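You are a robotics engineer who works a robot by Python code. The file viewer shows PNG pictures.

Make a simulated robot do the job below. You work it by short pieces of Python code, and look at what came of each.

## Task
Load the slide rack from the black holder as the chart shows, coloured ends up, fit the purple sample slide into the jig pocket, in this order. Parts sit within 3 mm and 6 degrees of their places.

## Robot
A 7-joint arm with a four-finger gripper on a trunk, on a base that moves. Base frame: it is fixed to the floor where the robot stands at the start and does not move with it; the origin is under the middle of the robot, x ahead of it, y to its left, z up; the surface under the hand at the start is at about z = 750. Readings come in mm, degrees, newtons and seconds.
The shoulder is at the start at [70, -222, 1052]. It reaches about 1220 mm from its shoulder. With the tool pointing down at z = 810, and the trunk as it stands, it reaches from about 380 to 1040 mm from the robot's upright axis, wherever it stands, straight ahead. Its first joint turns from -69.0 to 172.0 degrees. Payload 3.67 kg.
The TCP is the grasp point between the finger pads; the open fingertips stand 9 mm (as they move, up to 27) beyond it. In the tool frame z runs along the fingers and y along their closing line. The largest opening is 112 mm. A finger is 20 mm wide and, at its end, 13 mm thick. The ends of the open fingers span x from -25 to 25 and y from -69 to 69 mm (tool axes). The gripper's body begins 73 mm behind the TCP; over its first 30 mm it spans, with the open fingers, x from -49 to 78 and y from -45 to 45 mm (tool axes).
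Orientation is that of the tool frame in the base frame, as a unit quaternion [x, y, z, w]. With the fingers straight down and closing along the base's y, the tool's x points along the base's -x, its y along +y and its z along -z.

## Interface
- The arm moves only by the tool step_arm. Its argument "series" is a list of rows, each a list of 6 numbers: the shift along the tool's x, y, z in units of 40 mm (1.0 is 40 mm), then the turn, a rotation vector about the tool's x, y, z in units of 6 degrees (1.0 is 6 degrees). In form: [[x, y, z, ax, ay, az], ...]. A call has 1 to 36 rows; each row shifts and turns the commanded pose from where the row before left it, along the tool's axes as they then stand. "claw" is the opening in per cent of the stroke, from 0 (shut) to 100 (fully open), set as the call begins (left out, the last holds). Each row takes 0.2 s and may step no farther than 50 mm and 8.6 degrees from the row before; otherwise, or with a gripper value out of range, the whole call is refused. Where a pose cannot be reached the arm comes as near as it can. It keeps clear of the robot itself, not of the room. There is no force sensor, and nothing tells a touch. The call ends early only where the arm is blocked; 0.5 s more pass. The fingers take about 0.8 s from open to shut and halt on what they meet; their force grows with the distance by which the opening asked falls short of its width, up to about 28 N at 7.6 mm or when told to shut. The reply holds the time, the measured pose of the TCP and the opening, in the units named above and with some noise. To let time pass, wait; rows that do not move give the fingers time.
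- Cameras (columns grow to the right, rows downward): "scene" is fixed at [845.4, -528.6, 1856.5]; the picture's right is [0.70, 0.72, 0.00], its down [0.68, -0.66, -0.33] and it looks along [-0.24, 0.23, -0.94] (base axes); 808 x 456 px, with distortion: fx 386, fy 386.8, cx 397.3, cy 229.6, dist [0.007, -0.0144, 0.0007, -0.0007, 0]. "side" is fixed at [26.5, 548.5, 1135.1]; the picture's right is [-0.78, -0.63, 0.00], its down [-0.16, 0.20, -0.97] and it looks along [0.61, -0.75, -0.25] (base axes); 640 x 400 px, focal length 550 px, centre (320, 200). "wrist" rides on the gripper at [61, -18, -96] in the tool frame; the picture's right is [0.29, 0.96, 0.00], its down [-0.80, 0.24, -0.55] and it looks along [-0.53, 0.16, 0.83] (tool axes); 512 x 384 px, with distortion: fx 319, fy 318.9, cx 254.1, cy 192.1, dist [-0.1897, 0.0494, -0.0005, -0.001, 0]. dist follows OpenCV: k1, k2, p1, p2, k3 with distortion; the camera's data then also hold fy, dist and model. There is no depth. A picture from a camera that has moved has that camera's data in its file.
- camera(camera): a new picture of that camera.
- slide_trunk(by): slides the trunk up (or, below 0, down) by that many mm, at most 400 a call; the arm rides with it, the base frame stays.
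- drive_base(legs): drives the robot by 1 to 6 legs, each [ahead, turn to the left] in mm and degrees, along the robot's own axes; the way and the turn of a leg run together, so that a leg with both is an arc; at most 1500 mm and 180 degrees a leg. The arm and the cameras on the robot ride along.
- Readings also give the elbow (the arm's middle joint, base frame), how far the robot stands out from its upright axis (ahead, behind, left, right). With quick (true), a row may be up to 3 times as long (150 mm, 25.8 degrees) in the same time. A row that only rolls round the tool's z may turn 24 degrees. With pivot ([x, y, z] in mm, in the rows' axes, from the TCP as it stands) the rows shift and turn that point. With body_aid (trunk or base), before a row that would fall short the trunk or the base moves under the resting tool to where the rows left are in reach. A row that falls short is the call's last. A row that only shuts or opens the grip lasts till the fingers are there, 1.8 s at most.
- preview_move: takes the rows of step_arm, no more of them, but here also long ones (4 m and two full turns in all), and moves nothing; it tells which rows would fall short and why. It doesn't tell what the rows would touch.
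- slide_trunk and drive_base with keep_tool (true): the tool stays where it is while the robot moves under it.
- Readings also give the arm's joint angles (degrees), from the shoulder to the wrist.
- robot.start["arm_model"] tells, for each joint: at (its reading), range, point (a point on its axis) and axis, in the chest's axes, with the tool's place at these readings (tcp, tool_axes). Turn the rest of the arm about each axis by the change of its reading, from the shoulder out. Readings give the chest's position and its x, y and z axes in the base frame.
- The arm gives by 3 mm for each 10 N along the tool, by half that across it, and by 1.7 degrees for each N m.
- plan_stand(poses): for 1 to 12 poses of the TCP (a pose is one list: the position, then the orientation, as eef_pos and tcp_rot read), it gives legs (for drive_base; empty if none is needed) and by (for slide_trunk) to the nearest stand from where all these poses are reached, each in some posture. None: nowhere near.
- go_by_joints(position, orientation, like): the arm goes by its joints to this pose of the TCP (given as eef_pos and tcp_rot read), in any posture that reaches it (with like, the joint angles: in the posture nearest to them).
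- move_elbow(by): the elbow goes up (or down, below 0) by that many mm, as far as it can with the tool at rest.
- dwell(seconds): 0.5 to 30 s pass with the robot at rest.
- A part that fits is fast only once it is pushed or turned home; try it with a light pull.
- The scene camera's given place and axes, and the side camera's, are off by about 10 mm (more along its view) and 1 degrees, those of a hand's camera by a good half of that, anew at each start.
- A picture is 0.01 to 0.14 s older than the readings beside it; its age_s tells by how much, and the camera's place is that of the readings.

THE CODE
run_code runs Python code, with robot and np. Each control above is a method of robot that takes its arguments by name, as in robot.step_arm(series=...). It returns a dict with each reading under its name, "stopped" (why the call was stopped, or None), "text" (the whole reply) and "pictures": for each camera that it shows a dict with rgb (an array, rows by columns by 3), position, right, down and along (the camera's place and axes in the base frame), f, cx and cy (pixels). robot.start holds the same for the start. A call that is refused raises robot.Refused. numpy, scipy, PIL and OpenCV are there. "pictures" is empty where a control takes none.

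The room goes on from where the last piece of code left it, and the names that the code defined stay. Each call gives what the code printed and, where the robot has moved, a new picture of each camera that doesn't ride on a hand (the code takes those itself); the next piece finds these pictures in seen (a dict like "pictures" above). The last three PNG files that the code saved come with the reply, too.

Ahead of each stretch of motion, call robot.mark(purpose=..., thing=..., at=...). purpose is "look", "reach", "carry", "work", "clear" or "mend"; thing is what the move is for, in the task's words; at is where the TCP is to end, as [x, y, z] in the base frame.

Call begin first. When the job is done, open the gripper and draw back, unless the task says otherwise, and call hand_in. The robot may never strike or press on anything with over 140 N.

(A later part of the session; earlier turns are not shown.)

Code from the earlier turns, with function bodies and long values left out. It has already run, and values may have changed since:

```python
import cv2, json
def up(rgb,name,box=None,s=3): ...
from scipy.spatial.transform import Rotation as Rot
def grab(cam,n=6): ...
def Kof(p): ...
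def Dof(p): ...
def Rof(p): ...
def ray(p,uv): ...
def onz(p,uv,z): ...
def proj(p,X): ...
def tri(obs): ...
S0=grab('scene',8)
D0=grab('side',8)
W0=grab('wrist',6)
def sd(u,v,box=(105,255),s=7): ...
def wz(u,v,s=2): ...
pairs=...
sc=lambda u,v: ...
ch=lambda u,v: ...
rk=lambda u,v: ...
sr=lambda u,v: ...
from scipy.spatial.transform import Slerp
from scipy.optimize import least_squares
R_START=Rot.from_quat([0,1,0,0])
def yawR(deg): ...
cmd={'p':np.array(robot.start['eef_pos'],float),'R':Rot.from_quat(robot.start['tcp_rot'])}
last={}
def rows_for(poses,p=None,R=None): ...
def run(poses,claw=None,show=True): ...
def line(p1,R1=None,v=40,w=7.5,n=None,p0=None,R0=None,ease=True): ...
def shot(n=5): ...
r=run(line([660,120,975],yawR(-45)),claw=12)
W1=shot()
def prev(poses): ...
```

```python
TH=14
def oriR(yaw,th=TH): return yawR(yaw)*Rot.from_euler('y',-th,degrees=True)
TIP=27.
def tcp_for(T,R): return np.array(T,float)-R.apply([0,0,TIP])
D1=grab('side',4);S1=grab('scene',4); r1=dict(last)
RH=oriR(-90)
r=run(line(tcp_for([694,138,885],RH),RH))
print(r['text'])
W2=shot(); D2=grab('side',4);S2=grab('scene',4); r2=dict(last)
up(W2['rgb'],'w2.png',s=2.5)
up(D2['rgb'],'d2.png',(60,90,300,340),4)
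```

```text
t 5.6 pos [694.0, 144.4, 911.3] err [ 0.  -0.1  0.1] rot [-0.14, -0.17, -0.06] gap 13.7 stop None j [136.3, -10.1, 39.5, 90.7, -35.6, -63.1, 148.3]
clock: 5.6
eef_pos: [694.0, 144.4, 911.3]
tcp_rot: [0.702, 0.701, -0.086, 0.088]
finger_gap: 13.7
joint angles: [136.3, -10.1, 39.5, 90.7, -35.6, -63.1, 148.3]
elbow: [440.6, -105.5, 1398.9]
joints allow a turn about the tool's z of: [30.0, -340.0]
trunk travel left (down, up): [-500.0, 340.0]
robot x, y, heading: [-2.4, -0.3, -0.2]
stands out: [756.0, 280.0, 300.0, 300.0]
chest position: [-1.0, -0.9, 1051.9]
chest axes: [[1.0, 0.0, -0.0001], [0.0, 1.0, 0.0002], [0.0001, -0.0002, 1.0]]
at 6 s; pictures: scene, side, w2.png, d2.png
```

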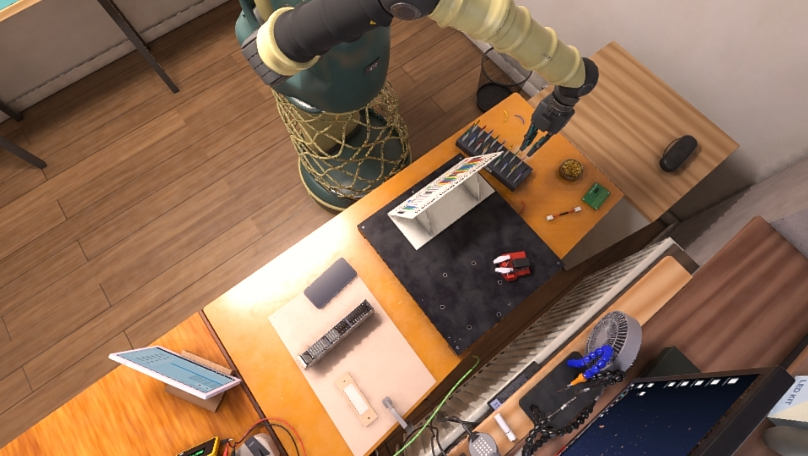

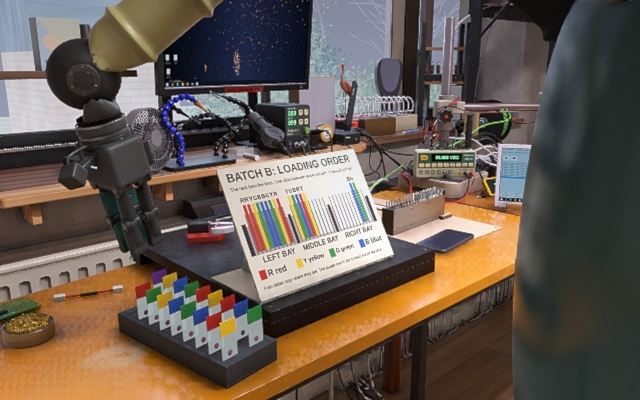

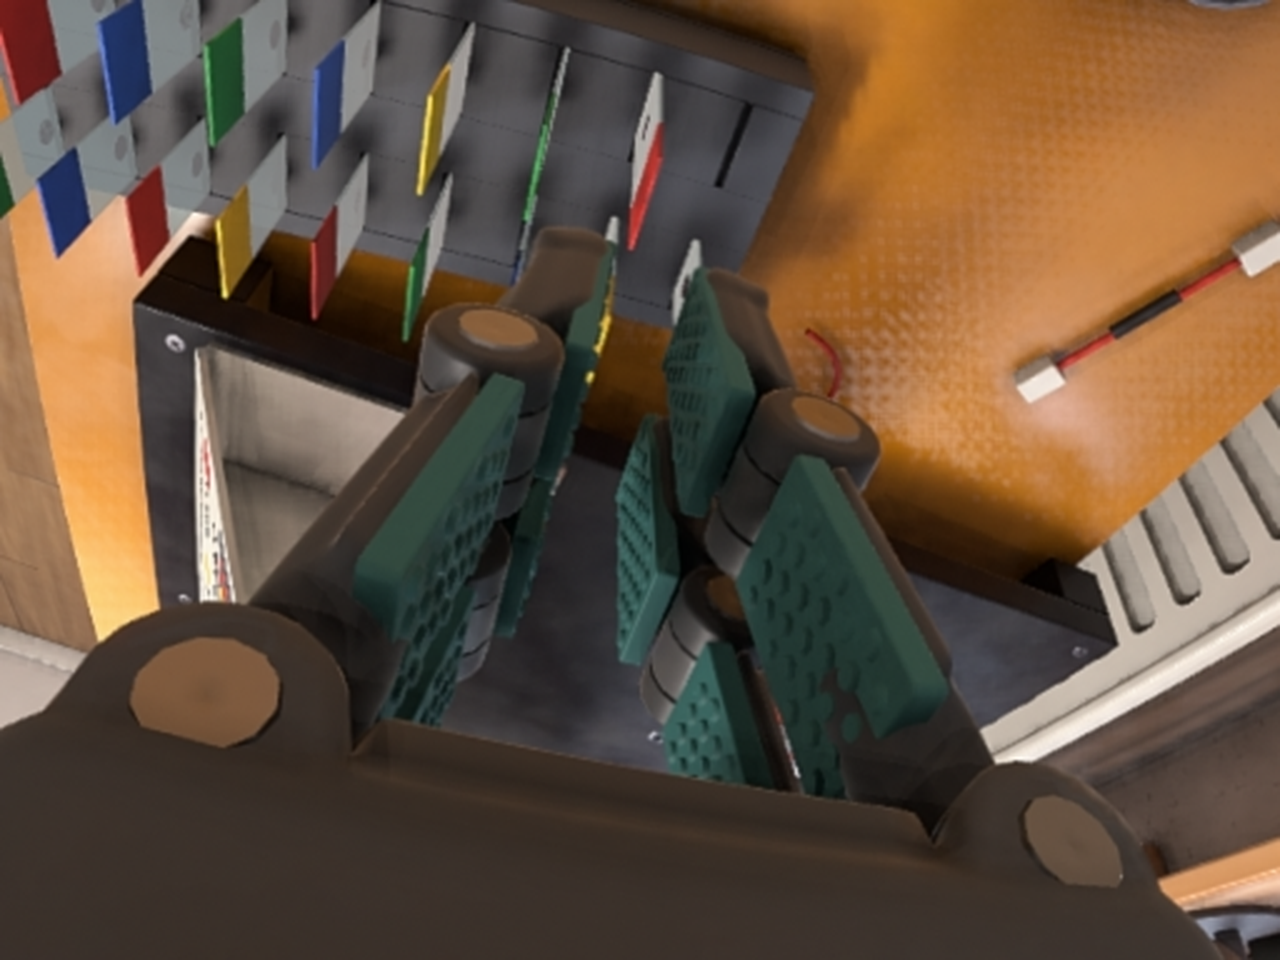

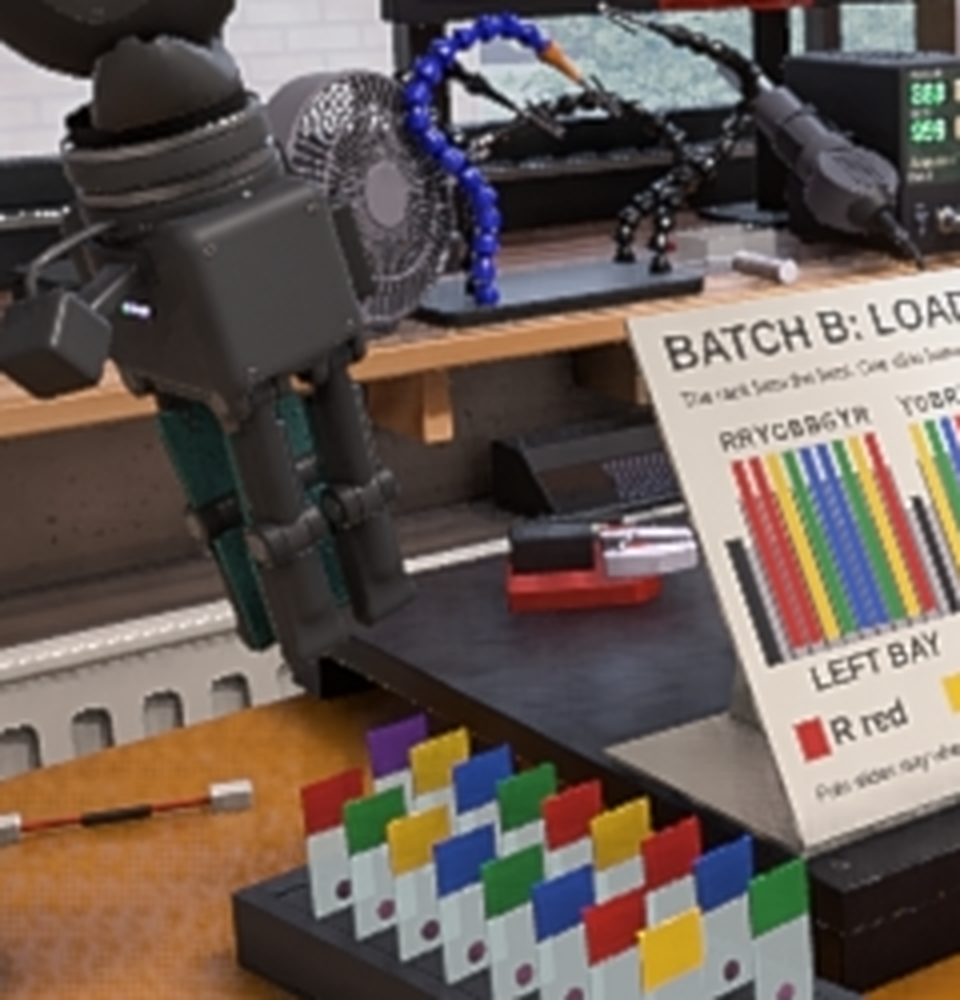

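```python
up(W1['rgb'],'w1z.png',(150,0,340,170),7)
up(W2['rgb'],'w2za.png',(0,0,190,150),7)
up(W2['rgb'],'w2zb.png',(150,0,340,170),7)
```

```text
at 6 s; pictures: w1z.png, w2za.png, w2zb.png
```

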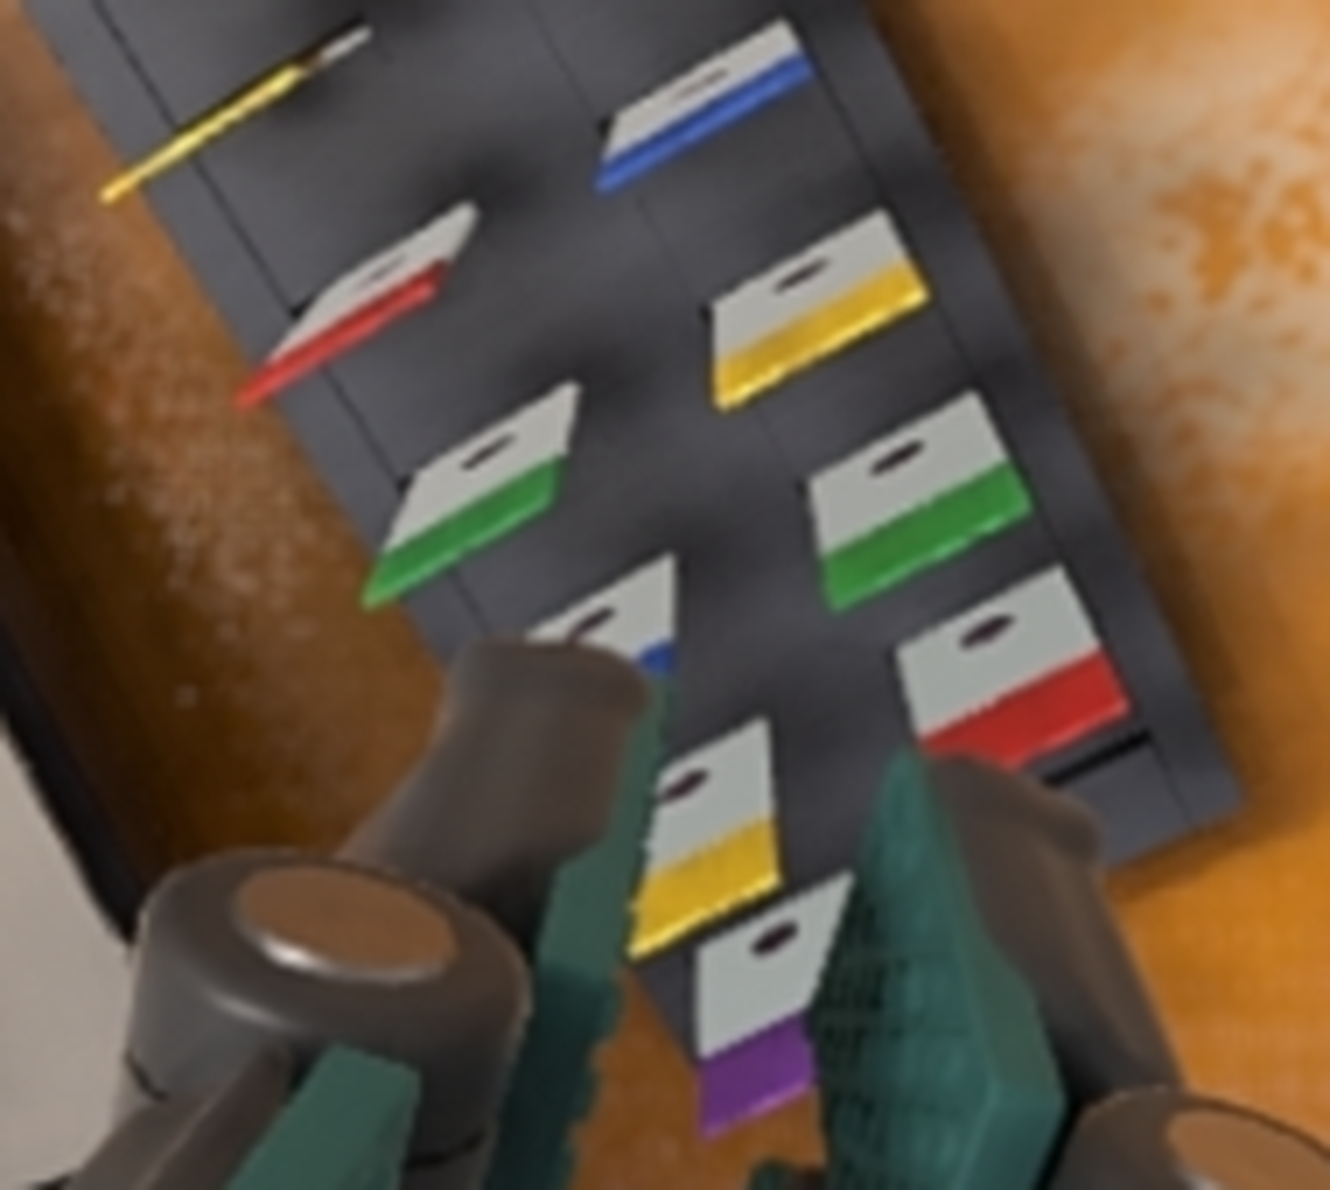

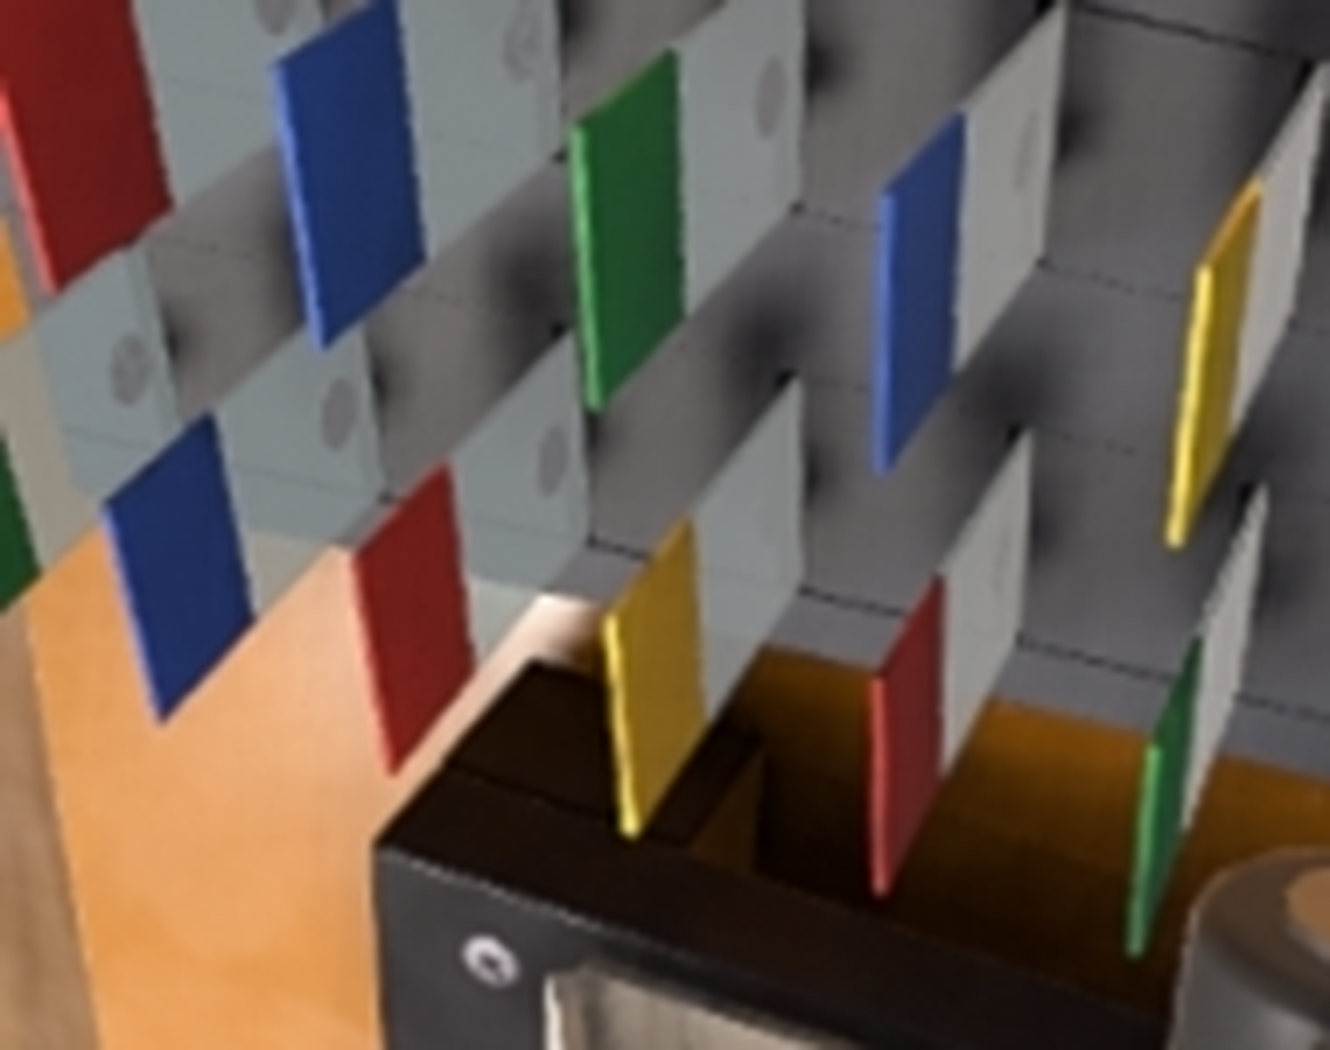

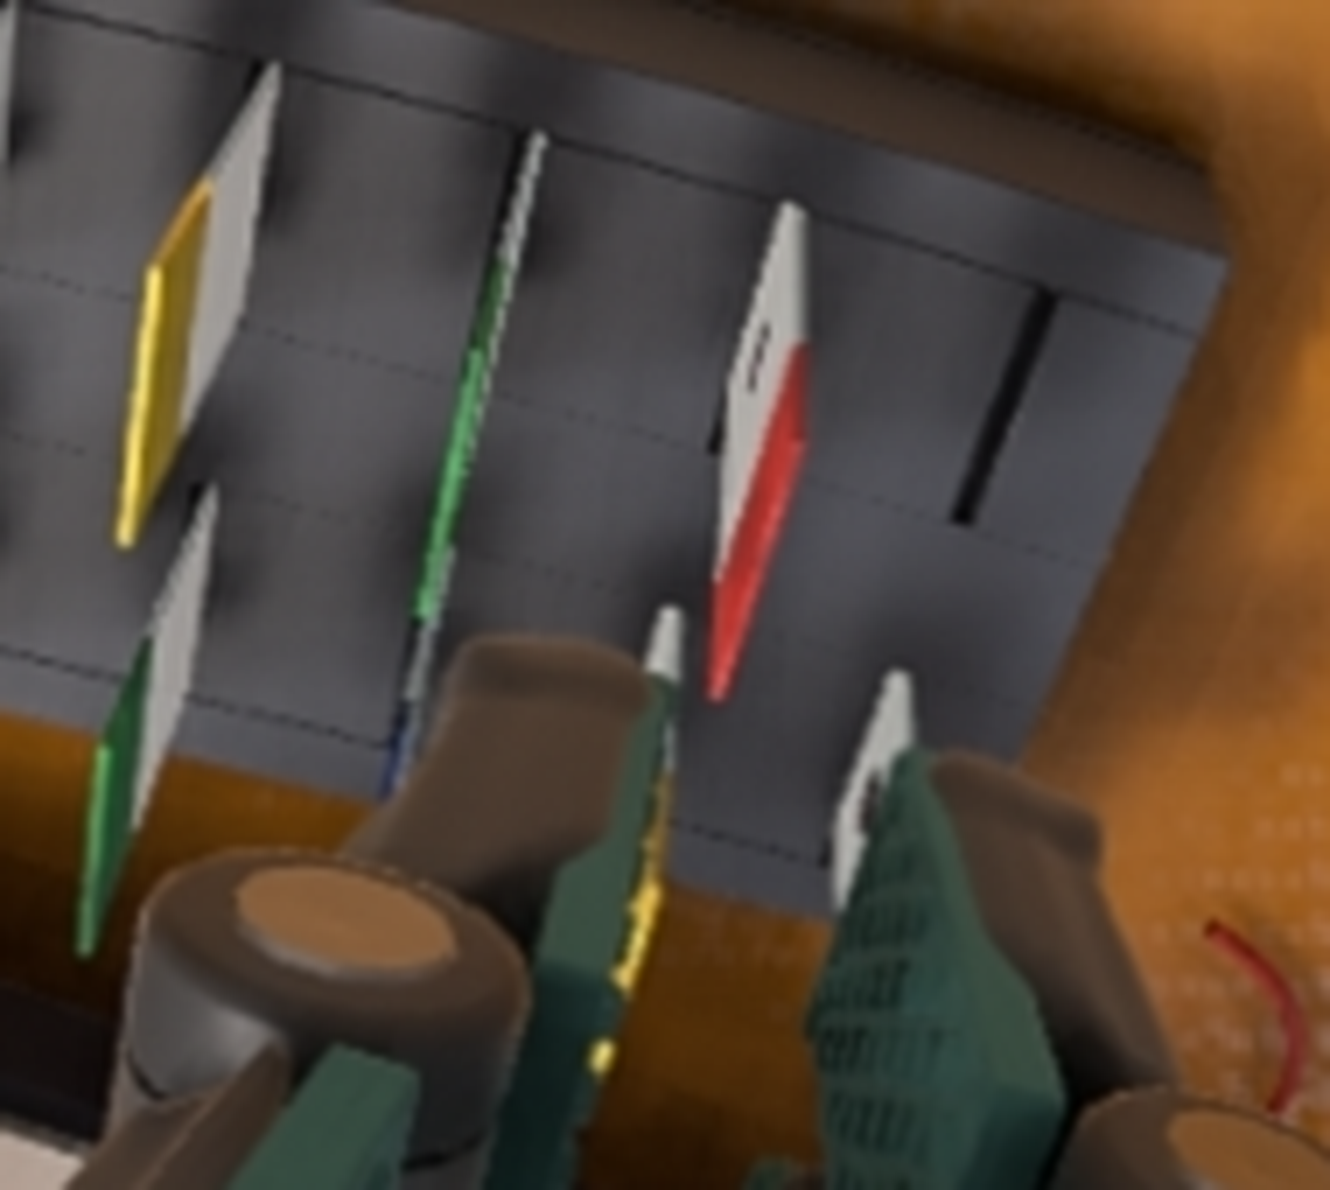

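```python
views={'W0':W0,'W1':W1,'W2':W2,'D':D0,'S':S0}
OBS=[]
def add(view,box,s,d):
    for k,(u,v) in d.items(): OBS.append((view,k,sd(u,v,box,s)))
add('W0',(200,0),7,dict(L7a=(620,978),L7b=(466,943),L6a=(677,830),L6b=(518,790),L5a=(737,671),L5b=(571,630),L4a=(800,501),L4b=(627,452),L3a=(862,323),L3b=(686,270),L2a=(930,141),R8a=(295,1050),R8b=(143,1010),R7a=(338,905),R7b=(181,863),R6a=(385,749),R6b=(221,704),R5a=(435,581),R5b=(265,537),R4a=(492,407),R4b=(313,357),R3a=(550,221),R3b=(363,166),HFL=(577,1065),HFR=(106,943),slotb=(417,941)))
add('W1',(150,0),7,dict(L7a=(1131,708),L6a=(1033,508),L6b=(834,608),L5a=(929,293),L5b=(721,407),L4a=(815,68),L4b=(596,188),R8b=(703,1136),R7a=(779,882),R5a=(554,497),R5b=(364,604),R4a=(436,288),R4b=(238,404),R3b=(103,197),HFL=(1245,806),slota=(1150,738)))
add('W2',(0,0),7,dict(L1b=(52,293),L2a=(277,68),L2b=(322,349),L3a=(577,127),L3b=(595,410),L4a=(885,194),L4b=(882,474),L5a=(1204,268),L5b=(1175,547),R1a=(106,507),R1b=(161,722),R2a=(352,560),R2b=(393,775),R3a=(610,618),R3b=(630,837),R4a=(877,680),R4b=(881,896),R5a=(1153,747),R5b=(1135,955),scrNL=(490,960),PNL=(376,848)))
add('W2',(150,0),7,dict(L6a=(477,351),L6b=(424,620),L7a=(799,440),L7b=(716,701),slota=(1047,292),slotb=(961,523),HFL=(1230,262)))
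add('D',(105,255),7,dict(L7a=(212,222),L7b=(318,189),L6a=(286,254),L6b=(392,220),L5a=(364,287),L5b=(468,254),L4a=(443,325),L4b=(551,287),L3a=(528,360),L3b=(635,323),L2a=(615,400),L2b=(722,360),L1a=(706,440),L1b=(812,398),L0a=(804,480),L0b=(909,435),R8a=(328,122),R8b=(429,94),R7a=(403,153),R7b=(502,120),R6a=(477,181),R6b=(576,147),R5a=(555,214),R5b=(654,180),R4a=(635,246),R4b=(735,210),R3a=(720,280),R3b=(820,242),R2a=(808,317),R2b=(908,275),R1a=(900,350),R1b=(1000,310),R0a=(996,388),R0b=(1092,346),HFL=(92,412),HNR=(1202,592),scrNL=(1156,358),PNL=(1160,405)))
add('W1',(0,0),2.5,dict(scrNL=(243,50),plugA=(937,555),chBL=(270,73),pcb1=(1128,462),pcb2=(1003,519),pcb3=(1023,573),pcb4=(1141,522)))
add('W2',(0,0),2.5,dict(plugB=(1040,379),plugA=(1258,250),scrFL=(1080,652),chBL=(197,348)))
add('W0',(0,0),2,dict(plugB=(406,416),plugA=(494,480),pcb1=(622,498),pcb2=(543,485),pcb3=(529,520),pcb4=(604,533)))
add('S',(260,100),3.5,dict(plugB=(1015,411),plugA=(1112,382),scrFL=(1045,571),scrNL=(702,204),chTL=(852,180),chTR=(535,415),chBR=(446,398),matNR=(28,764),scrNR=(361,445)))
add('S',(445,110),11,dict(HFL=(965,655),slota=(905,637),L7a=(893,510),L6a=(825,440),L5a=(748,385),L4a=(672,330),L3a=(598,276),L2a=(528,217),L1a=(455,170),L0a=(380,115),HNR=(125,345)))
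add('D',(200,135),6,dict(chTL=(102,207),chTR=(920,85),chBR=(1165,718),chBL=(367,1000)))
add('D',(370,160),8,dict(matNR=(1057,541),scrNR=(443,714),rkNL=(190,405),rkFL=(102,388)))
add('S',(280,280),8,dict(rkNL=(685,153),rkFL=(752,232)))
add('D',(60,90),4,dict(plugB=(230,795)))
def corr(p,d):
    q=dict(p);R=Rof(p);q['position']=p['position']+R@d[:3];R2=R@Rot.from_rotvec(np.radians(d[3:6])).as_matrix()
    q['right'],q['down'],q['along']=R2.T;return q
def bundle(OBS,x0=None,verbose=True):
    from collections import Counter
    cnt=Counter(k for _,k,_ in OBS); O=[o for o in OBS if cnt[o[1]]>1]
    names=sorted({k for _,k,_ in O}); idx={k:i for i,k in enumerate(names)}
    X0=np.array([tri([(views[v],uv) for v,kk,uv in O if kk==k])[0] for k in names])
    byv={v:([idx[k] for vv,k,_ in O if vv==v],np.array([uv for vv,k,uv in O if vv==v])) for v in {o[0] for o in O}}
    def cam(v,x): return corr(views[v],x[0:6] if v[0]=='W' else x[6:12] if v[0]=='D' else x[12:18])
    def f(x):
        X=x[18:].reshape(-1,3);res=[]
        for v,(ii,uv) in byv.items(): res.append(((proj(cam(v,x),X[ii])-uv)/(0.35 if v[0]=='W' else 0.5)).ravel())
        res.append(x[:18]/np.array([3,3,4,.5,.5,.5]+[7,7,12,.8,.8,.8]*2))
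        return np.concatenate(res)
    s=least_squares(f,np.r_[np.zeros(18),X0.ravel()],loss='soft_l1',f_scale=1.5)
    C=np.linalg.inv(s.jac.T@s.jac); sg=np.sqrt(np.diag(C))
    X=s.x[18:].reshape(-1,3)
    if verbose:
        print('wrist',np.round(s.x[:6],2).tolist(),'+-',np.round(sg[:6],2).tolist());print('side',np.round(s.x[6:12],2).tolist());print('scene',np.round(s.x[12:18],2).tolist())
        for v,(ii,uv) in byv.items():
            e=np.linalg.norm(proj(cam(v,s.x),X[ii])-uv,axis=1);print(v,'rms',np.round(np.sqrt((e**2).mean()),2),[(names[i],round(float(a),1)) for i,a in zip(ii,e) if a>1])
    return s.x[:18],{k:X[idx[k]] for k in names},{k:sg[18+3*idx[k]:21+3*idx[k]] for k in names}
CAL,PT,SG=bundle(OBS)
for k in PT: print(k,PT[k],SG[k])
```

```text
wrist [4.86, -5.84, -0.76, -0.76, -0.42, 0.15] +- [0.97, 1.15, 1.8, 0.17, 0.22, 0.26]
side [-2.69, 15.07, 7.09, 1.01, -0.61, -0.03]
scene [-5.7, 1.76, 26.78, -0.23, 0.32, 1.04]
D rms 0.4 [('HFL', 1.0)]
W1 rms 0.83 [('L7a', 1.5), ('L6a', 1.2), ('L4a', 1.0), ('R4a', 1.0), ('R3b', 1.3), ('HFL', 1.5), ('slota', 1.1), ('plugA', 1.1)]
W0 rms 0.58 [('L4a', 1.1), ('R4a', 1.1), ('plugA', 1.0)]
W2 rms 0.58 [('plugA', 2.9)]
S rms 0.37 []
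HFL [732.1 165.6 770.3] [0.8 0.7 1.2]
HNR [498.2  74.3 768.7] [1.5 1.6 1.6]
L0a [515.5 153.7 816.6] [1.6 1.5 1.5]
L1a [541.5 154.3 816.4] [1.5 1.4 1.5]
L1b [540.1 130.5 816.9] [1.  1.  1.4]
L2a [565.5 155.1 817.1] [0.8 0.9 1.2]
L2b [565.7 130.6 816.8] [0.8 0.9 1.3]
L3a [591.  155.4 816.9] [0.7 0.8 1.2]
L3b [591.2 130.4 816.7] [0.6 0.7 1.2]
L4a [617.2 156.1 818.1] [0.6 0.7 1.2]
L4b [617.3 130.8 817.1] [0.5 0.6 1.2]
L5a [642.8 156.3 818.4] [0.6 0.7 1.2]
L5b [643.4 131.3 818.2] [0.5 0.6 1.2]
L6a [668.3 156.5 818.5] [0.6 0.6 1.1]
L6b [668.9 131.6 818. ] [0.5 0.5 1.1]
L7a [694.2 156.5 818. ] [0.6 0.7 1.2]
L7b [694.4 131.4 817.9] [0.5 0.6 1.2]
PNL [539.1  43.2 783.8] [0.8 1.  1.4]
R1a [540.7 109.9 817.8] [0.9 1.  1.4]
R1b [540.3  85.  817.3] [0.9 1.  1.4]
R2a [566.  110.1 817.8] [0.7 0.9 1.3]
R2b [566.1  85.3 817.5] [0.7 0.9 1.4]
R3a [591.4 110.2 817.9] [0.6 0.7 1.3]
R3b [591.7  85.  817.9] [0.5 0.7 1.3]
R4a [617.5 110.9 818.6] [0.5 0.6 1.2]
R4b [617.5  85.4 818.1] [0.4 0.6 1.2]
R5a [643.1 110.6 818.3] [0.4 0.5 1.2]
R5b [643.2  85.7 818.1] [0.3 0.5 1.2]
R6a [668.3 110.5 819.3] [0.6 0.5 1.4]
R6b [668.4  85.6 819.3] [0.5 0.5 1.4]
R7a [695.  110.9 818.7] [0.6 0.5 1.4]
R7b [694.1  86.  819.2] [0.6 0.5 1.5]
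R8a [719.7 110.9 819.7] [0.8 0.6 1.5]
R8b [720.8  86.3 818.6] [0.7 0.5 1.5]
chBL [565.7  36.6 791.3] [0.6 0.8 1.3]
chBR [ 525.6 -257.7  791.2] [2.2 2.6 2.3]
chTL [666.9  22.2 970.2] [1.5 1.4 1.8]
chTR [ 629.9 -271.2  970.8] [2.3 2.6 2.7]
matNR [ 498.2 -694.6  746.8] [4.3 5.2 4.2]
pcb1 [895.7 275.3 755.5] [5.  2.7 5.6]
pcb2 [898.  206.4 756.4] [4.  1.6 4.5]
pcb3 [942.5 208.6 754.6] [4.6 1.8 4.6]
pcb4 [941.1 277.4 754.2] [5.7 2.8 5.6]
plugA [909.9 168.8 747.9] [2.  1.5 1.6]
plugB [868.   87.  746.7] [1.5 1.3 1.5]
rkFL [ 694.2 -475.2  805.8] [3.1 3.7 3.4]
rkNL [ 661.6 -472.1  806.9] [3.1 3.7 3.3]
scrFL [966.  -25.2 787.8] [2.2 2.1 1.6]
scrNL [553.6  30.5 785.4] [0.7 0.8 1.3]
scrNR [ 504.5 -334.2  785.9] [2.6 3.1 2.6]
slota [716.4 157.6 772.6] [0.8 0.7 1.3]
slotb [717.1 130.7 770. ] [0.6 0.7 1.3]
at 6 s; pictures: none, as the robot has not moved
```

```python
for i in range(5):
    r=robot.dwell(seconds=0.5); p=robot.camera(camera='wrist')['pictures']['wrist']
    print(r['eef_pos'],r['tcp_rot'],r['finger_gap'],r['joint angles'],p['position'].tolist(),p['along'].tolist(),p['right'].tolist())
print(W2['position'].tolist(),W2['along'].tolist())
for v,k,uv in OBS:
    if v in('W1','W0') and k in PT: print(v,k,np.round(proj(corr(views[v],CAL[:6]),PT[k])[0]-uv,1),end='; ')
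```

```text
[694.3, 144.2, 911.0] [0.702, 0.702, -0.086, 0.088] 13.7 [136.3, -10.1, 39.5, 90.8, -35.6, -63.0, 148.2] [675.8, 227.8, 987.7] [0.1634, -0.7171, -0.6775] [0.9573, 0.2812, -0.0667]
[694.3, 144.3, 911.0] [0.702, 0.702, -0.086, 0.088] 13.7 [136.3, -10.1, 39.5, 90.8, -35.6, -63.0, 148.2] [675.8, 227.8, 987.6] [0.1635, -0.7171, -0.6775] [0.9572, 0.2814, -0.0668]
[694.3, 144.3, 911.0] [0.702, 0.702, -0.086, 0.088] 13.7 [136.3, -10.1, 39.5, 90.8, -35.6, -63.0, 148.2] [675.7, 227.8, 987.6] [0.1634, -0.7171, -0.6775] [0.9572, 0.2813, -0.0669]
[694.3, 144.3, 911.0] [0.702, 0.702, -0.086, 0.088] 13.7 [136.3, -10.1, 39.5, 90.8, -35.6, -63.0, 148.2] [675.7, 227.8, 987.6] [0.1635, -0.7171, -0.6775] [0.9572, 0.2813, -0.0669]
[694.3, 144.3, 911.0] [0.702, 0.702, -0.086, 0.088] 13.7 [136.3, -10.1, 39.5, 90.8, -35.6, -63.0, 148.2] [675.7, 227.8, 987.6] [0.1635, -0.7171, -0.6775] [0.9572, 0.2814, -0.0668]
[675.6, 228.0, 987.9] [0.1621, -0.7177, -0.6772]
W0 L7a [0.2 0.5]; W0 L7b [ 0.2 -0.5]; W0 L6a [0.2 0.5]; W0 L6b [ 0.3 -0. ]; W0 L5a [0.1 0.7]; W0 L5b [ 0.4 -0.1]; W0 L4a [-0.1  1.1]; W0 L4b [0.3 0.2]; W0 L3a [-0.2  0.6]; W0 L3b [ 0.4 -0.1]; W0 L2a [-0.4  0.5]; W0 R8a [0.1 0.2]; W0 R8b [-0.   0.7]; W0 R7a [0.  0.7]; W0 R7b [0. 0.]; W0 R6a [0.1 0.1]; W0 R6b [0.  0.1]; W0 R5a [0.2 0.8]; W0 R5b [0.3 0.2]; W0 R4a [0.1 1.1]; W0 R4b [0.2 0.5]; W0 R3a [-0.4  0.7]; W0 R3b [0.2 0.8]; W0 HFL [-0.1 -0.1]; W0 slotb [ 0.1 -0.1]; W1 L7a [-0.7 -1.3]; W1 L6a [-0.4 -1.2]; W1 L6b [-0.5 -0.3]; W1 L5a [-0.6 -0.7]; W1 L5b [-0.3 -0.4]; W1 L4a [-0.8 -0.6]; W1 L4b [-0.4 -0.3]; W1 R8b [-0.3 -0.3]; W1 R7a [-0.3 -0.2]; W1 R5a [-0.5 -0.4]; W1 R5b [-0.5 -0.1]; W1 R4a [-0.9 -0.4]; W1 R4b [-0.9  0.1]; W1 R3b [-1.2 -0.1]; W1 HFL [-0.4 -1.4]; W1 slota [-0.1 -1.1]; W1 scrNL [-0.3 -0.1]; W1 plugA [-0.5 -0.9]; W1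 chBL [-0.3 -0.3]; W1 pcb1 [-0.1 -0.1]; W1 pcb2 [0.1 0.1]; W1 pcb3 [0. 0.]; W1 pcb4 [-0.1 -0.1]; W0 plugB [ 0.5 -0.3]; W0 plugA [ 0.3 -1. ]; W0 pcb1 [0.  0.3]; W0 pcb2 [-0.  -0.2]; W0 pcb3 [-0. -0.]; W0 pcb4 [0.1 0.3];
at 8 s; pictures: scene, side
```

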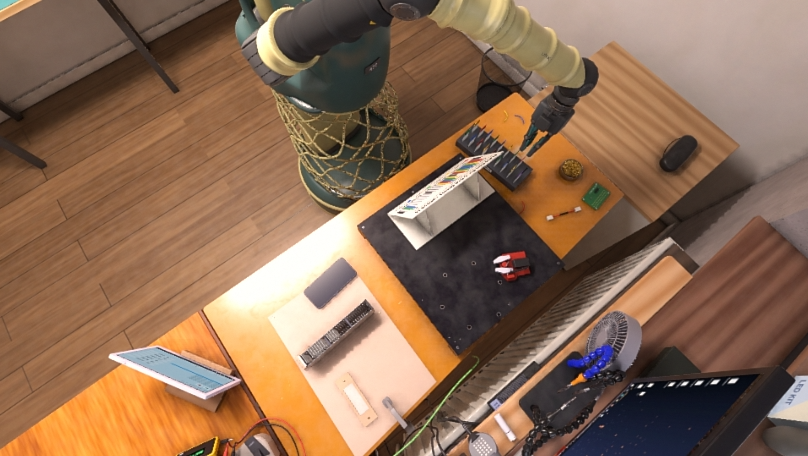

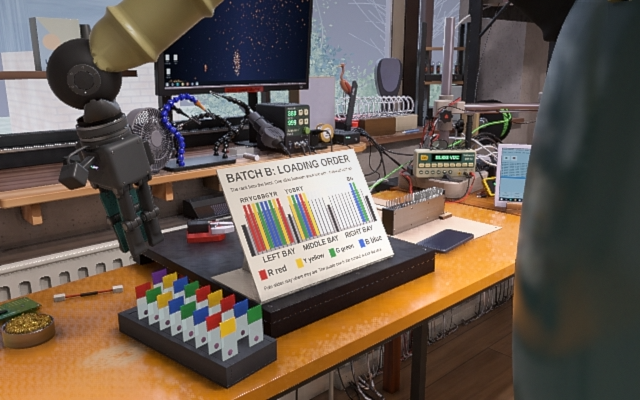

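```python
W2n=shot(6)
g=lambda p: cv2.cvtColor(p['rgb'],cv2.COLOR_RGB2GRAY).astype(np.float32)
print(cv2.phaseCorrelate(g(W2)[:110,20:320],g(W2n)[:110,20:320]))
R=Rot.from_quat(r['tcp_rot'])
print(np.round(R.inv().apply(W2n['position']-np.array(r['eef_pos'])),2).tolist(), np.round(R.inv().as_matrix()@Rof(W2n),4).T.tolist())
MR=np.array([[0.2891,0.9573,0],[-0.7969,0.2406,-0.5541],[-0.5305,0.1602,0.8324]]).T
MP=np.array([59.2,-18.2,-93.7])
def toolcam(d):
    q=dict(W0);q['position']=MP.copy();q['right'],q['down'],q['along']=MR.T;return corr(q,d)
TC=toolcam(CAL[:6]);print(TC['position'])
def onplane(p,uv,n,c):
    d=ray(p,uv);n=np.array(n,float);t=(c-p['position']@n)/(d@n);return p['position']+d*t[:,None]
for nm,uv in dict(Rtip=sd(908,748,(150,0),7),Ltip=sd(668,680,(150,0),7),Rk=sd(828,417,(0,0),2.5),Lk=sd(498,328,(0,0),2.5),Rb=sd(1073,842,(0,0),2.5),Lb=sd(204,691,(0,0),2.5),Ropen=wz(792,314),Lopen=wz(228,153),Rko=wz(965,478)).items():
    print(nm,onplane(TC,uv,[1,0,0],25),onplane(TC,uv,[1,0,0],23))
up(W2n['rgb'],'a.png',(150,70,370,290),6)
up(W0['rgb'],'b.png',(0,50,160,260),6)
up(W0['rgb'],'c.png',(330,140,512,340),6)
```

```text
((-0.7797909789661333, -0.3002841872242641), 0.9644770639207628)
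[62.27, -18.36, -94.72] [[0.2895, 0.9571, -0.0012], [-0.797, 0.2403, -0.554], [-0.53, 0.1613, 0.8325]]
[ 65.7 -15.1 -91.1]
Rtip [[25.   7.5 39.6]] [[23.   8.6 46. ]]
Ltip [[25.  -7.6 39.3]] [[23.  -7.3 45.7]]
Rk [[25.  21.8 -4.6]] [[23.  23.6 -0.3]]
Lk [[ 25.  -20.4  -4.6]] [[ 23.  -20.7  -0.3]]
Rb [[ 25.   30.4 -62.4]] [[ 23.   32.7 -61. ]]
Lb [[ 25.  -29.7 -62.2]] [[ 23.  -30.4 -60.8]]
Ropen [[25.  57.7 22.1]] [[23.  61.3 27.7]]
Lopen [[ 25.  -57.4  23.5]] [[ 23.  -59.4  29.1]]
Rko [[ 25.   72.8 -24. ]] [[ 23.   77.1 -20.7]]
at 8 s; pictures: a.png, b.png, c.png
```

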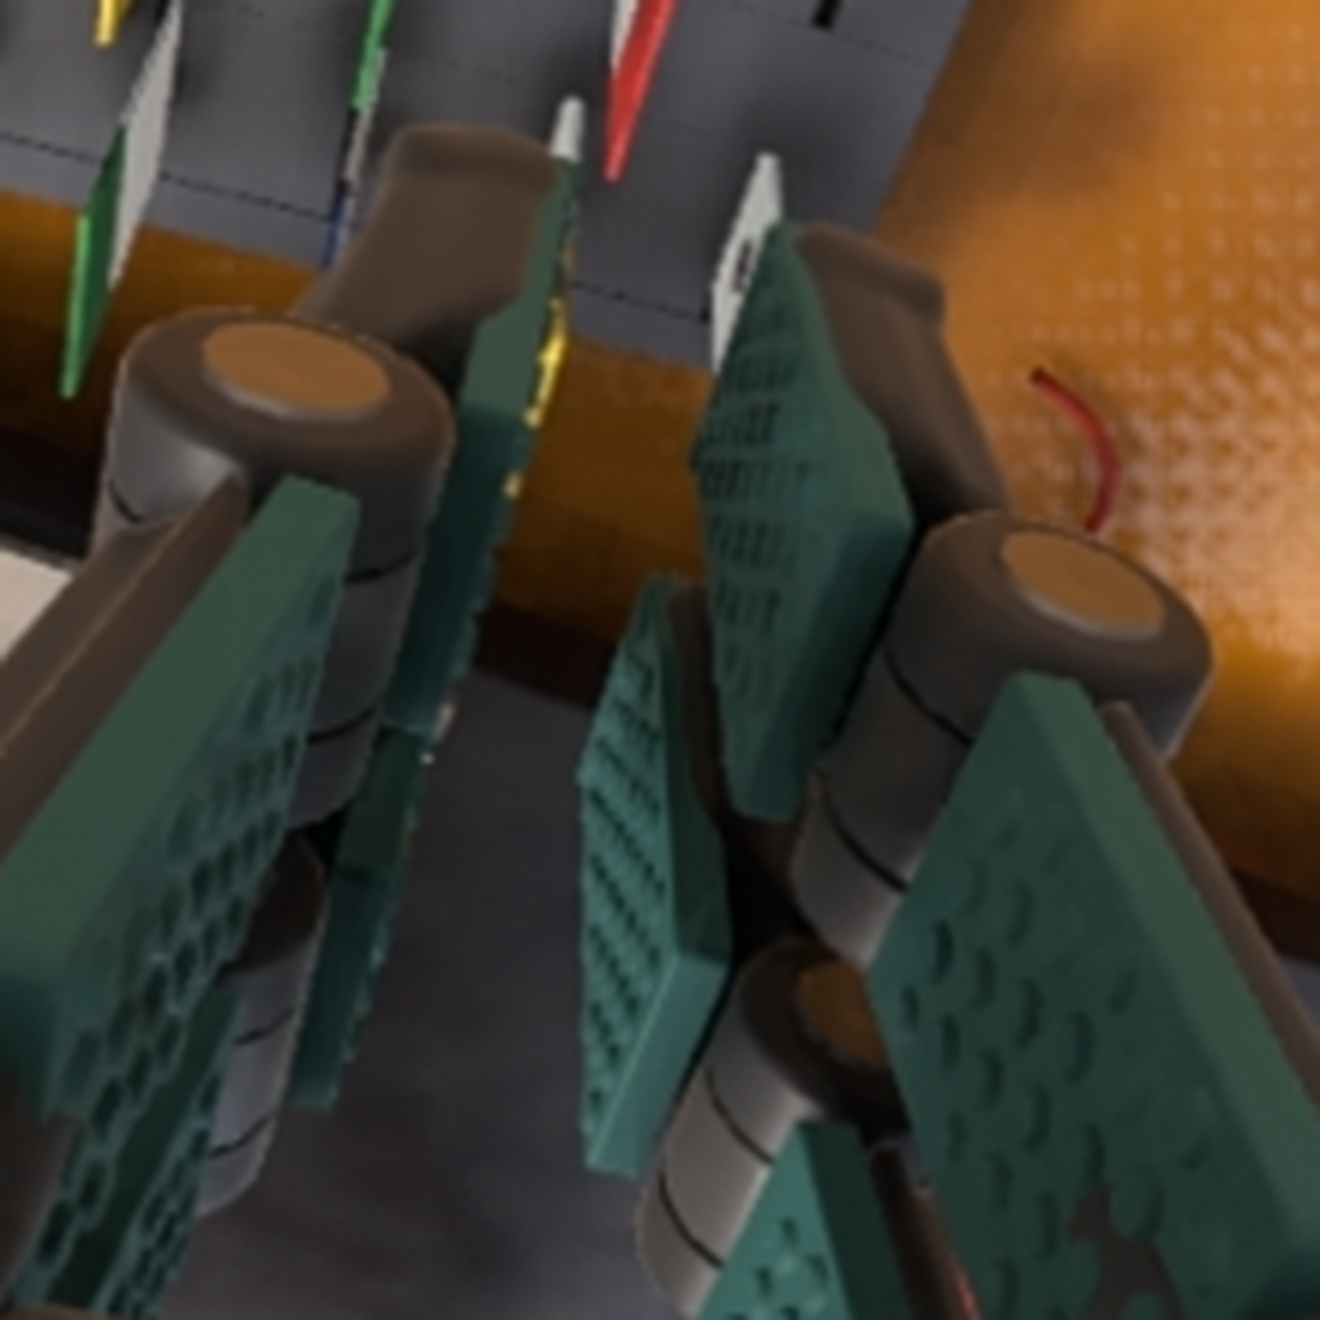

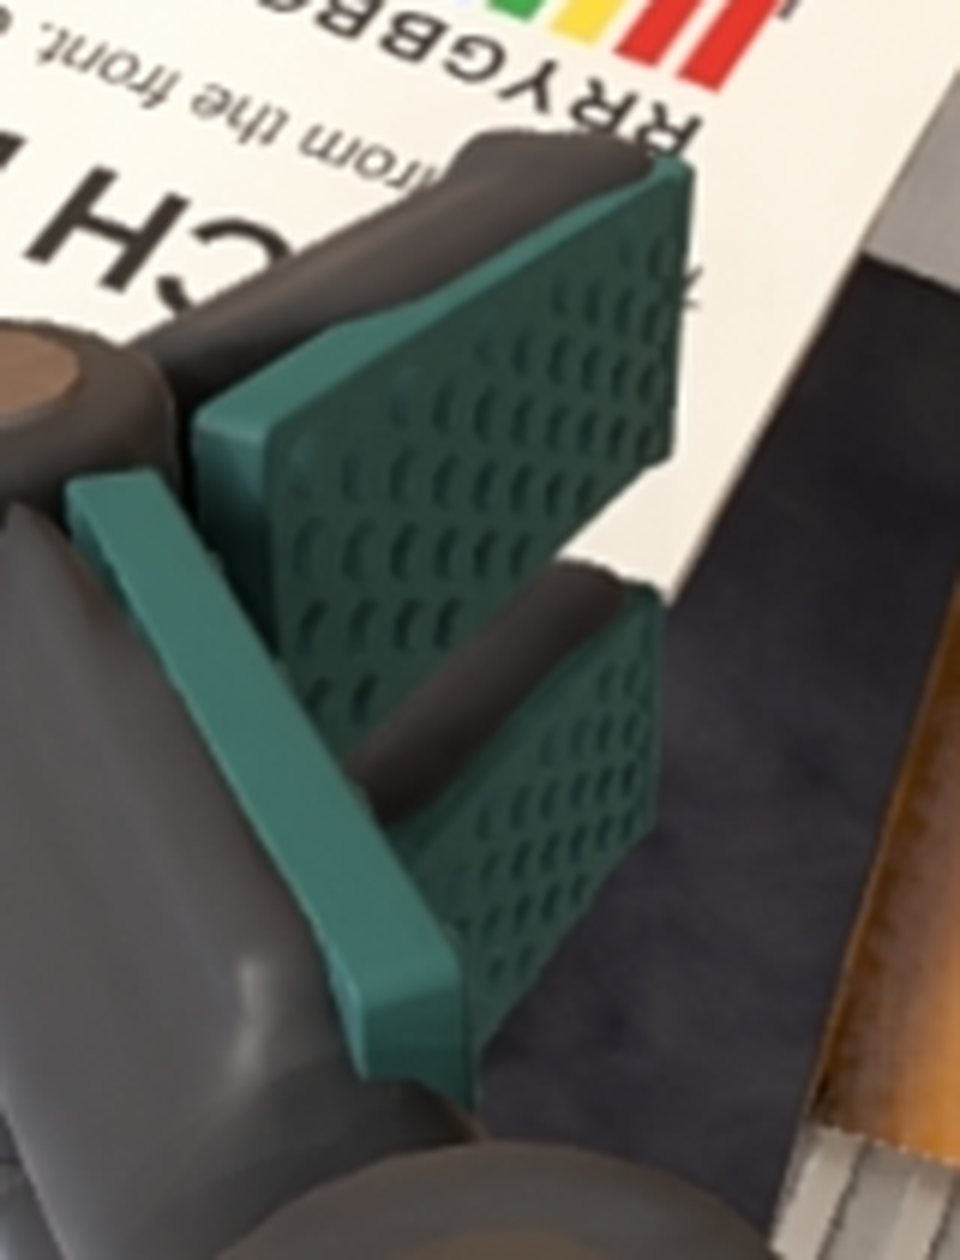

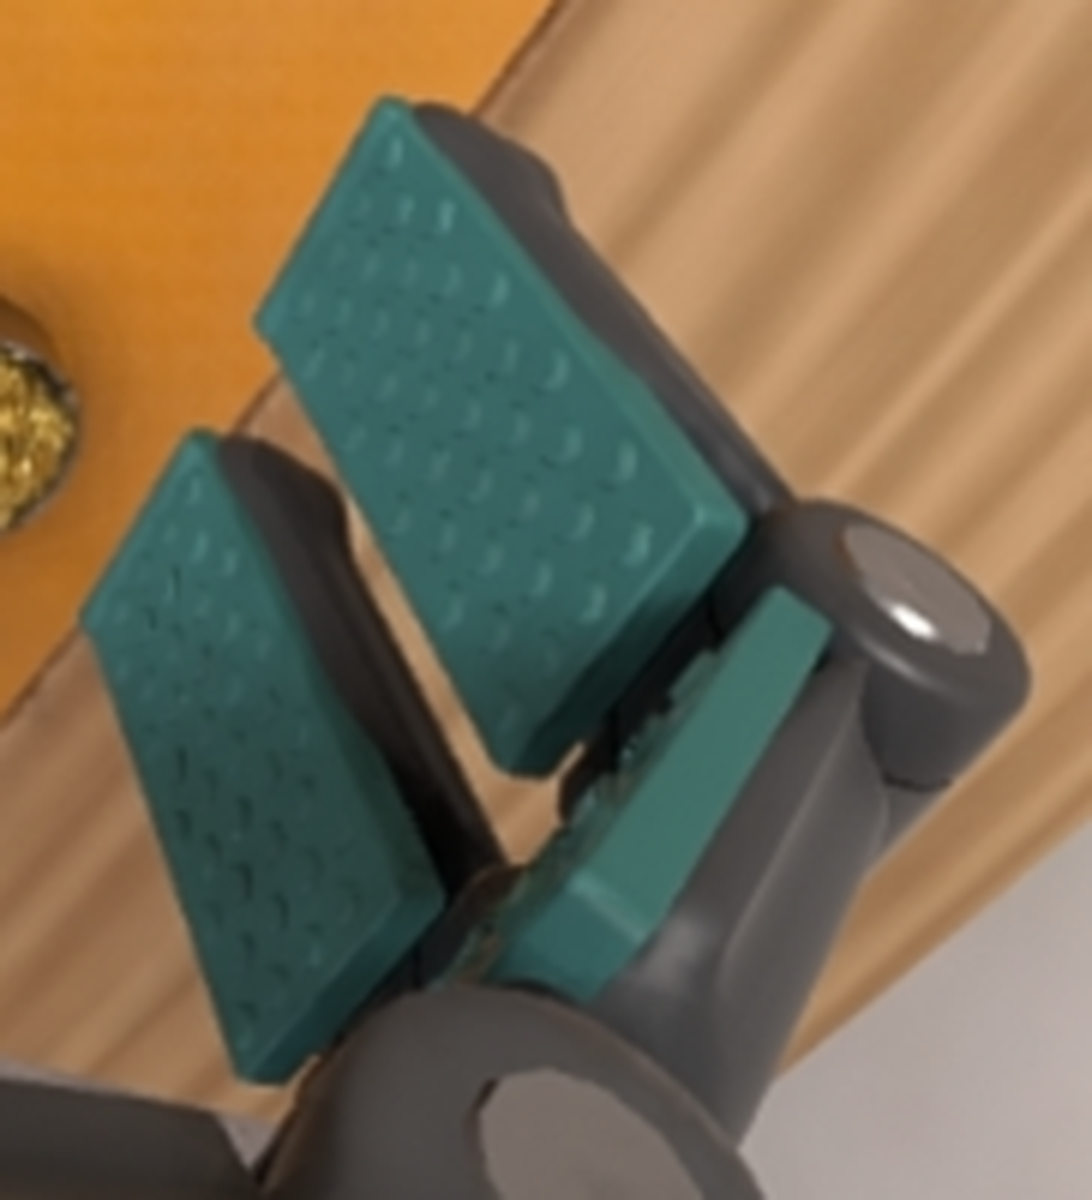

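```python
rb,lb=(330,140),(0,50)
fo=[((1,1),sd(385,97,rb,6)),((2,1),sd(254,322,rb,6)),((-2,1),sd(198,428,rb,6)),((-1,1),sd(80,622,rb,6)),
    ((1,-1),sd(692,165,lb,6)),((2,-1),sd(672,462,lb,6)),((-2,-1),sd(664,590,lb,6)),((-1,-1),sd(655,830,lb,6))]
fb=[((1,1),sd(700,515,rb,6)),((2,1),sd(497,770,rb,6)),((-2,1),sd(403,893,rb,6)),((-1,1),sd(240,1075,rb,6)),((1,-1),sd(272,432,lb,6))]
MP=np.array([61,-18,-96.])
def fres(d,g):
    xo,xi,zt,zb=g; c=toolcam(d); res=[]
    for L,z in ((fo,zt),(fb,zb)):
        for (i,s),uv in L:
            x=np.sign(i)*(xo if abs(i)==1 else xi)
            res.append(proj(c,[x,56*s,z])[0]-uv)
    return np.concatenate(res)
s=least_squares(lambda x:np.r_[fres(x[:6],x[6:])/0.7,(x[8]-9)/0.5,x[:6]/np.array([4,4,4,.6,.6,.6])],np.r_[np.zeros(6),25,5,9,-25])
print(np.round(s.x,2).tolist(),toolcam(s.x[:6])['position'],np.round(fres(s.x[:6],s.x[6:]),1))
print('pictures pose'); CALa,PTa,_=bundle(OBS)
def from_eef(W,r):
    R=Rot.from_matrix(Rof(W)@MR.T); q=dict(W);q['position']=np.array(r['eef_pos'])+R.apply(MP);return q
keep=dict(views)
views.update(W0=from_eef(W0,robot.start),W1=from_eef(W1,r1),W2=from_eef(W2,r2))
print('eef pose'); CALb,PTb,_=bundle(OBS)
print(toolcam(CALa[:6])['position'],toolcam(CALb[:6])['position'])
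for k in ('L7a','L7b','L2a','R2a','plugB'):print(k,PTa[k],PTb[k])
```

```text
[3.86, 4.63, -6.69, 0.56, -0.4, 0.39, 24.39, 4.93, 9.13, -35.75] [  62.   -14.3 -104.1] [-0.  -0.5  0.6  0.2 -0.1  0.   1.3 -1.1 -0.2  0.3 -0.8 -0.8 -0.9  0.  -1.2 -1.  -0.  -1.6 -0.3  0.9 -0.2 -0.1 -0.4  2.3  1.9  0.9]
pictures pose
wrist [4.86, -5.84, -0.76, -0.76, -0.42, 0.15] +- [0.97, 1.15, 1.8, 0.17, 0.22, 0.26]
side [-2.69, 15.07, 7.09, 1.01, -0.61, -0.03]
scene [-5.7, 1.76, 26.78, -0.23, 0.32, 1.04]
D rms 0.4 [('HFL', 1.0)]
W1 rms 0.83 [('L7a', 1.5), ('L6a', 1.2), ('L4a', 1.0), ('R4a', 1.0), ('R3b', 1.3), ('HFL', 1.5), ('slota', 1.1), ('plugA', 1.1)]
W0 rms 0.58 [('L4a', 1.1), ('R4a', 1.1), ('plugA', 1.0)]
W2 rms 0.58 [('plugA', 2.9)]
S rms 0.37 []
eef pose
wrist [3.8, 2.72, -8.89, -0.18, -0.49, 0.02] +- [0.92, 0.98, 1.58, 0.14, 0.21, 0.24]
side [0.8, -1.77, -4.83, 0.63, -0.57, -0.09]
scene [-9.43, 2.19, 5.76, -0.1, 0.23, 1.12]
D rms 0.33 []
W1 rms 0.34 []
W0 rms 0.38 []
W2 rms 0.25 [('plugA', 1.1)]
S rms 0.37 []
[ 67.5 -14.9 -93.4] [  64.7  -15.1 -104.9]
L7a [694.2 156.5 818. ] [693.3 156.1 828.3]
L7b [694.4 131.4 817.9] [693.6 130.9 828.5]
L2a [565.5 155.1 817.1] [563.3 154.9 828.4]
R2a [566.  110.1 817.8] [563.6 109.2 828.6]
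plugB [868.   87.  746.7] [868.8  86.3 754.6]
at 8 s; pictures: none, as the robot has not moved
```

```python
def state(r=None):
    r=r or robot.dwell(seconds=0.5); last.clear(); last.update(r); return r
def look(n=5,r=None):
    r=state(r); W=shot(n); W['given']=W['position'].copy()
    Rp=Rot.from_matrix(Rof(W)@MR.T); Rq=Rot.from_quat(r['tcp_rot'])
    W['Rtool']=Rp; W['Rq']=Rq; W['tcp']=np.array(r['eef_pos']); W['gap']=r['finger_gap']
    W['position']=W['tcp']+Rp.apply(MP)
    return W
robot.mark(purpose='reach',thing='red slide in the black holder',at=tcp_for([693.5,143.5,822],RH).round(1).tolist())
r=run(line(tcp_for([693.5,143.5,846],RH),RH,v=20))
W3=look(); print(W3['tcp'],np.degrees((W3['Rtool']*W3['Rq'].inv()).as_rotvec()).round(2).tolist(),np.degrees((W3['Rtool']*RH.inv()).as_rotvec()).round(2).tolist())
D3=grab('side',4)
up(W3['rgb'],'a.png',(0,0,190,200),6)
up(W3['rgb'],'b.png',(150,0,360,200),6)
up(D3['rgb'],'c.png',(95,230,215,340),9)
```

```text
t 9.1 pos [694.7, 149.6, 872.3] err [ 1.2 -0.4  0.1] rot [-0.13, -0.16, 0.02] gap 13.7 stop None j [133.6, -11.7, 38.4, 90.6, -36.7, -60.4, 149.6]
[694.4 149.8 872.6] [-0.04, -0.06, -0.03] [-0.16, -0.22, -0.01]
at 10 s; pictures: scene, side, a.png, b.png, c.png
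```

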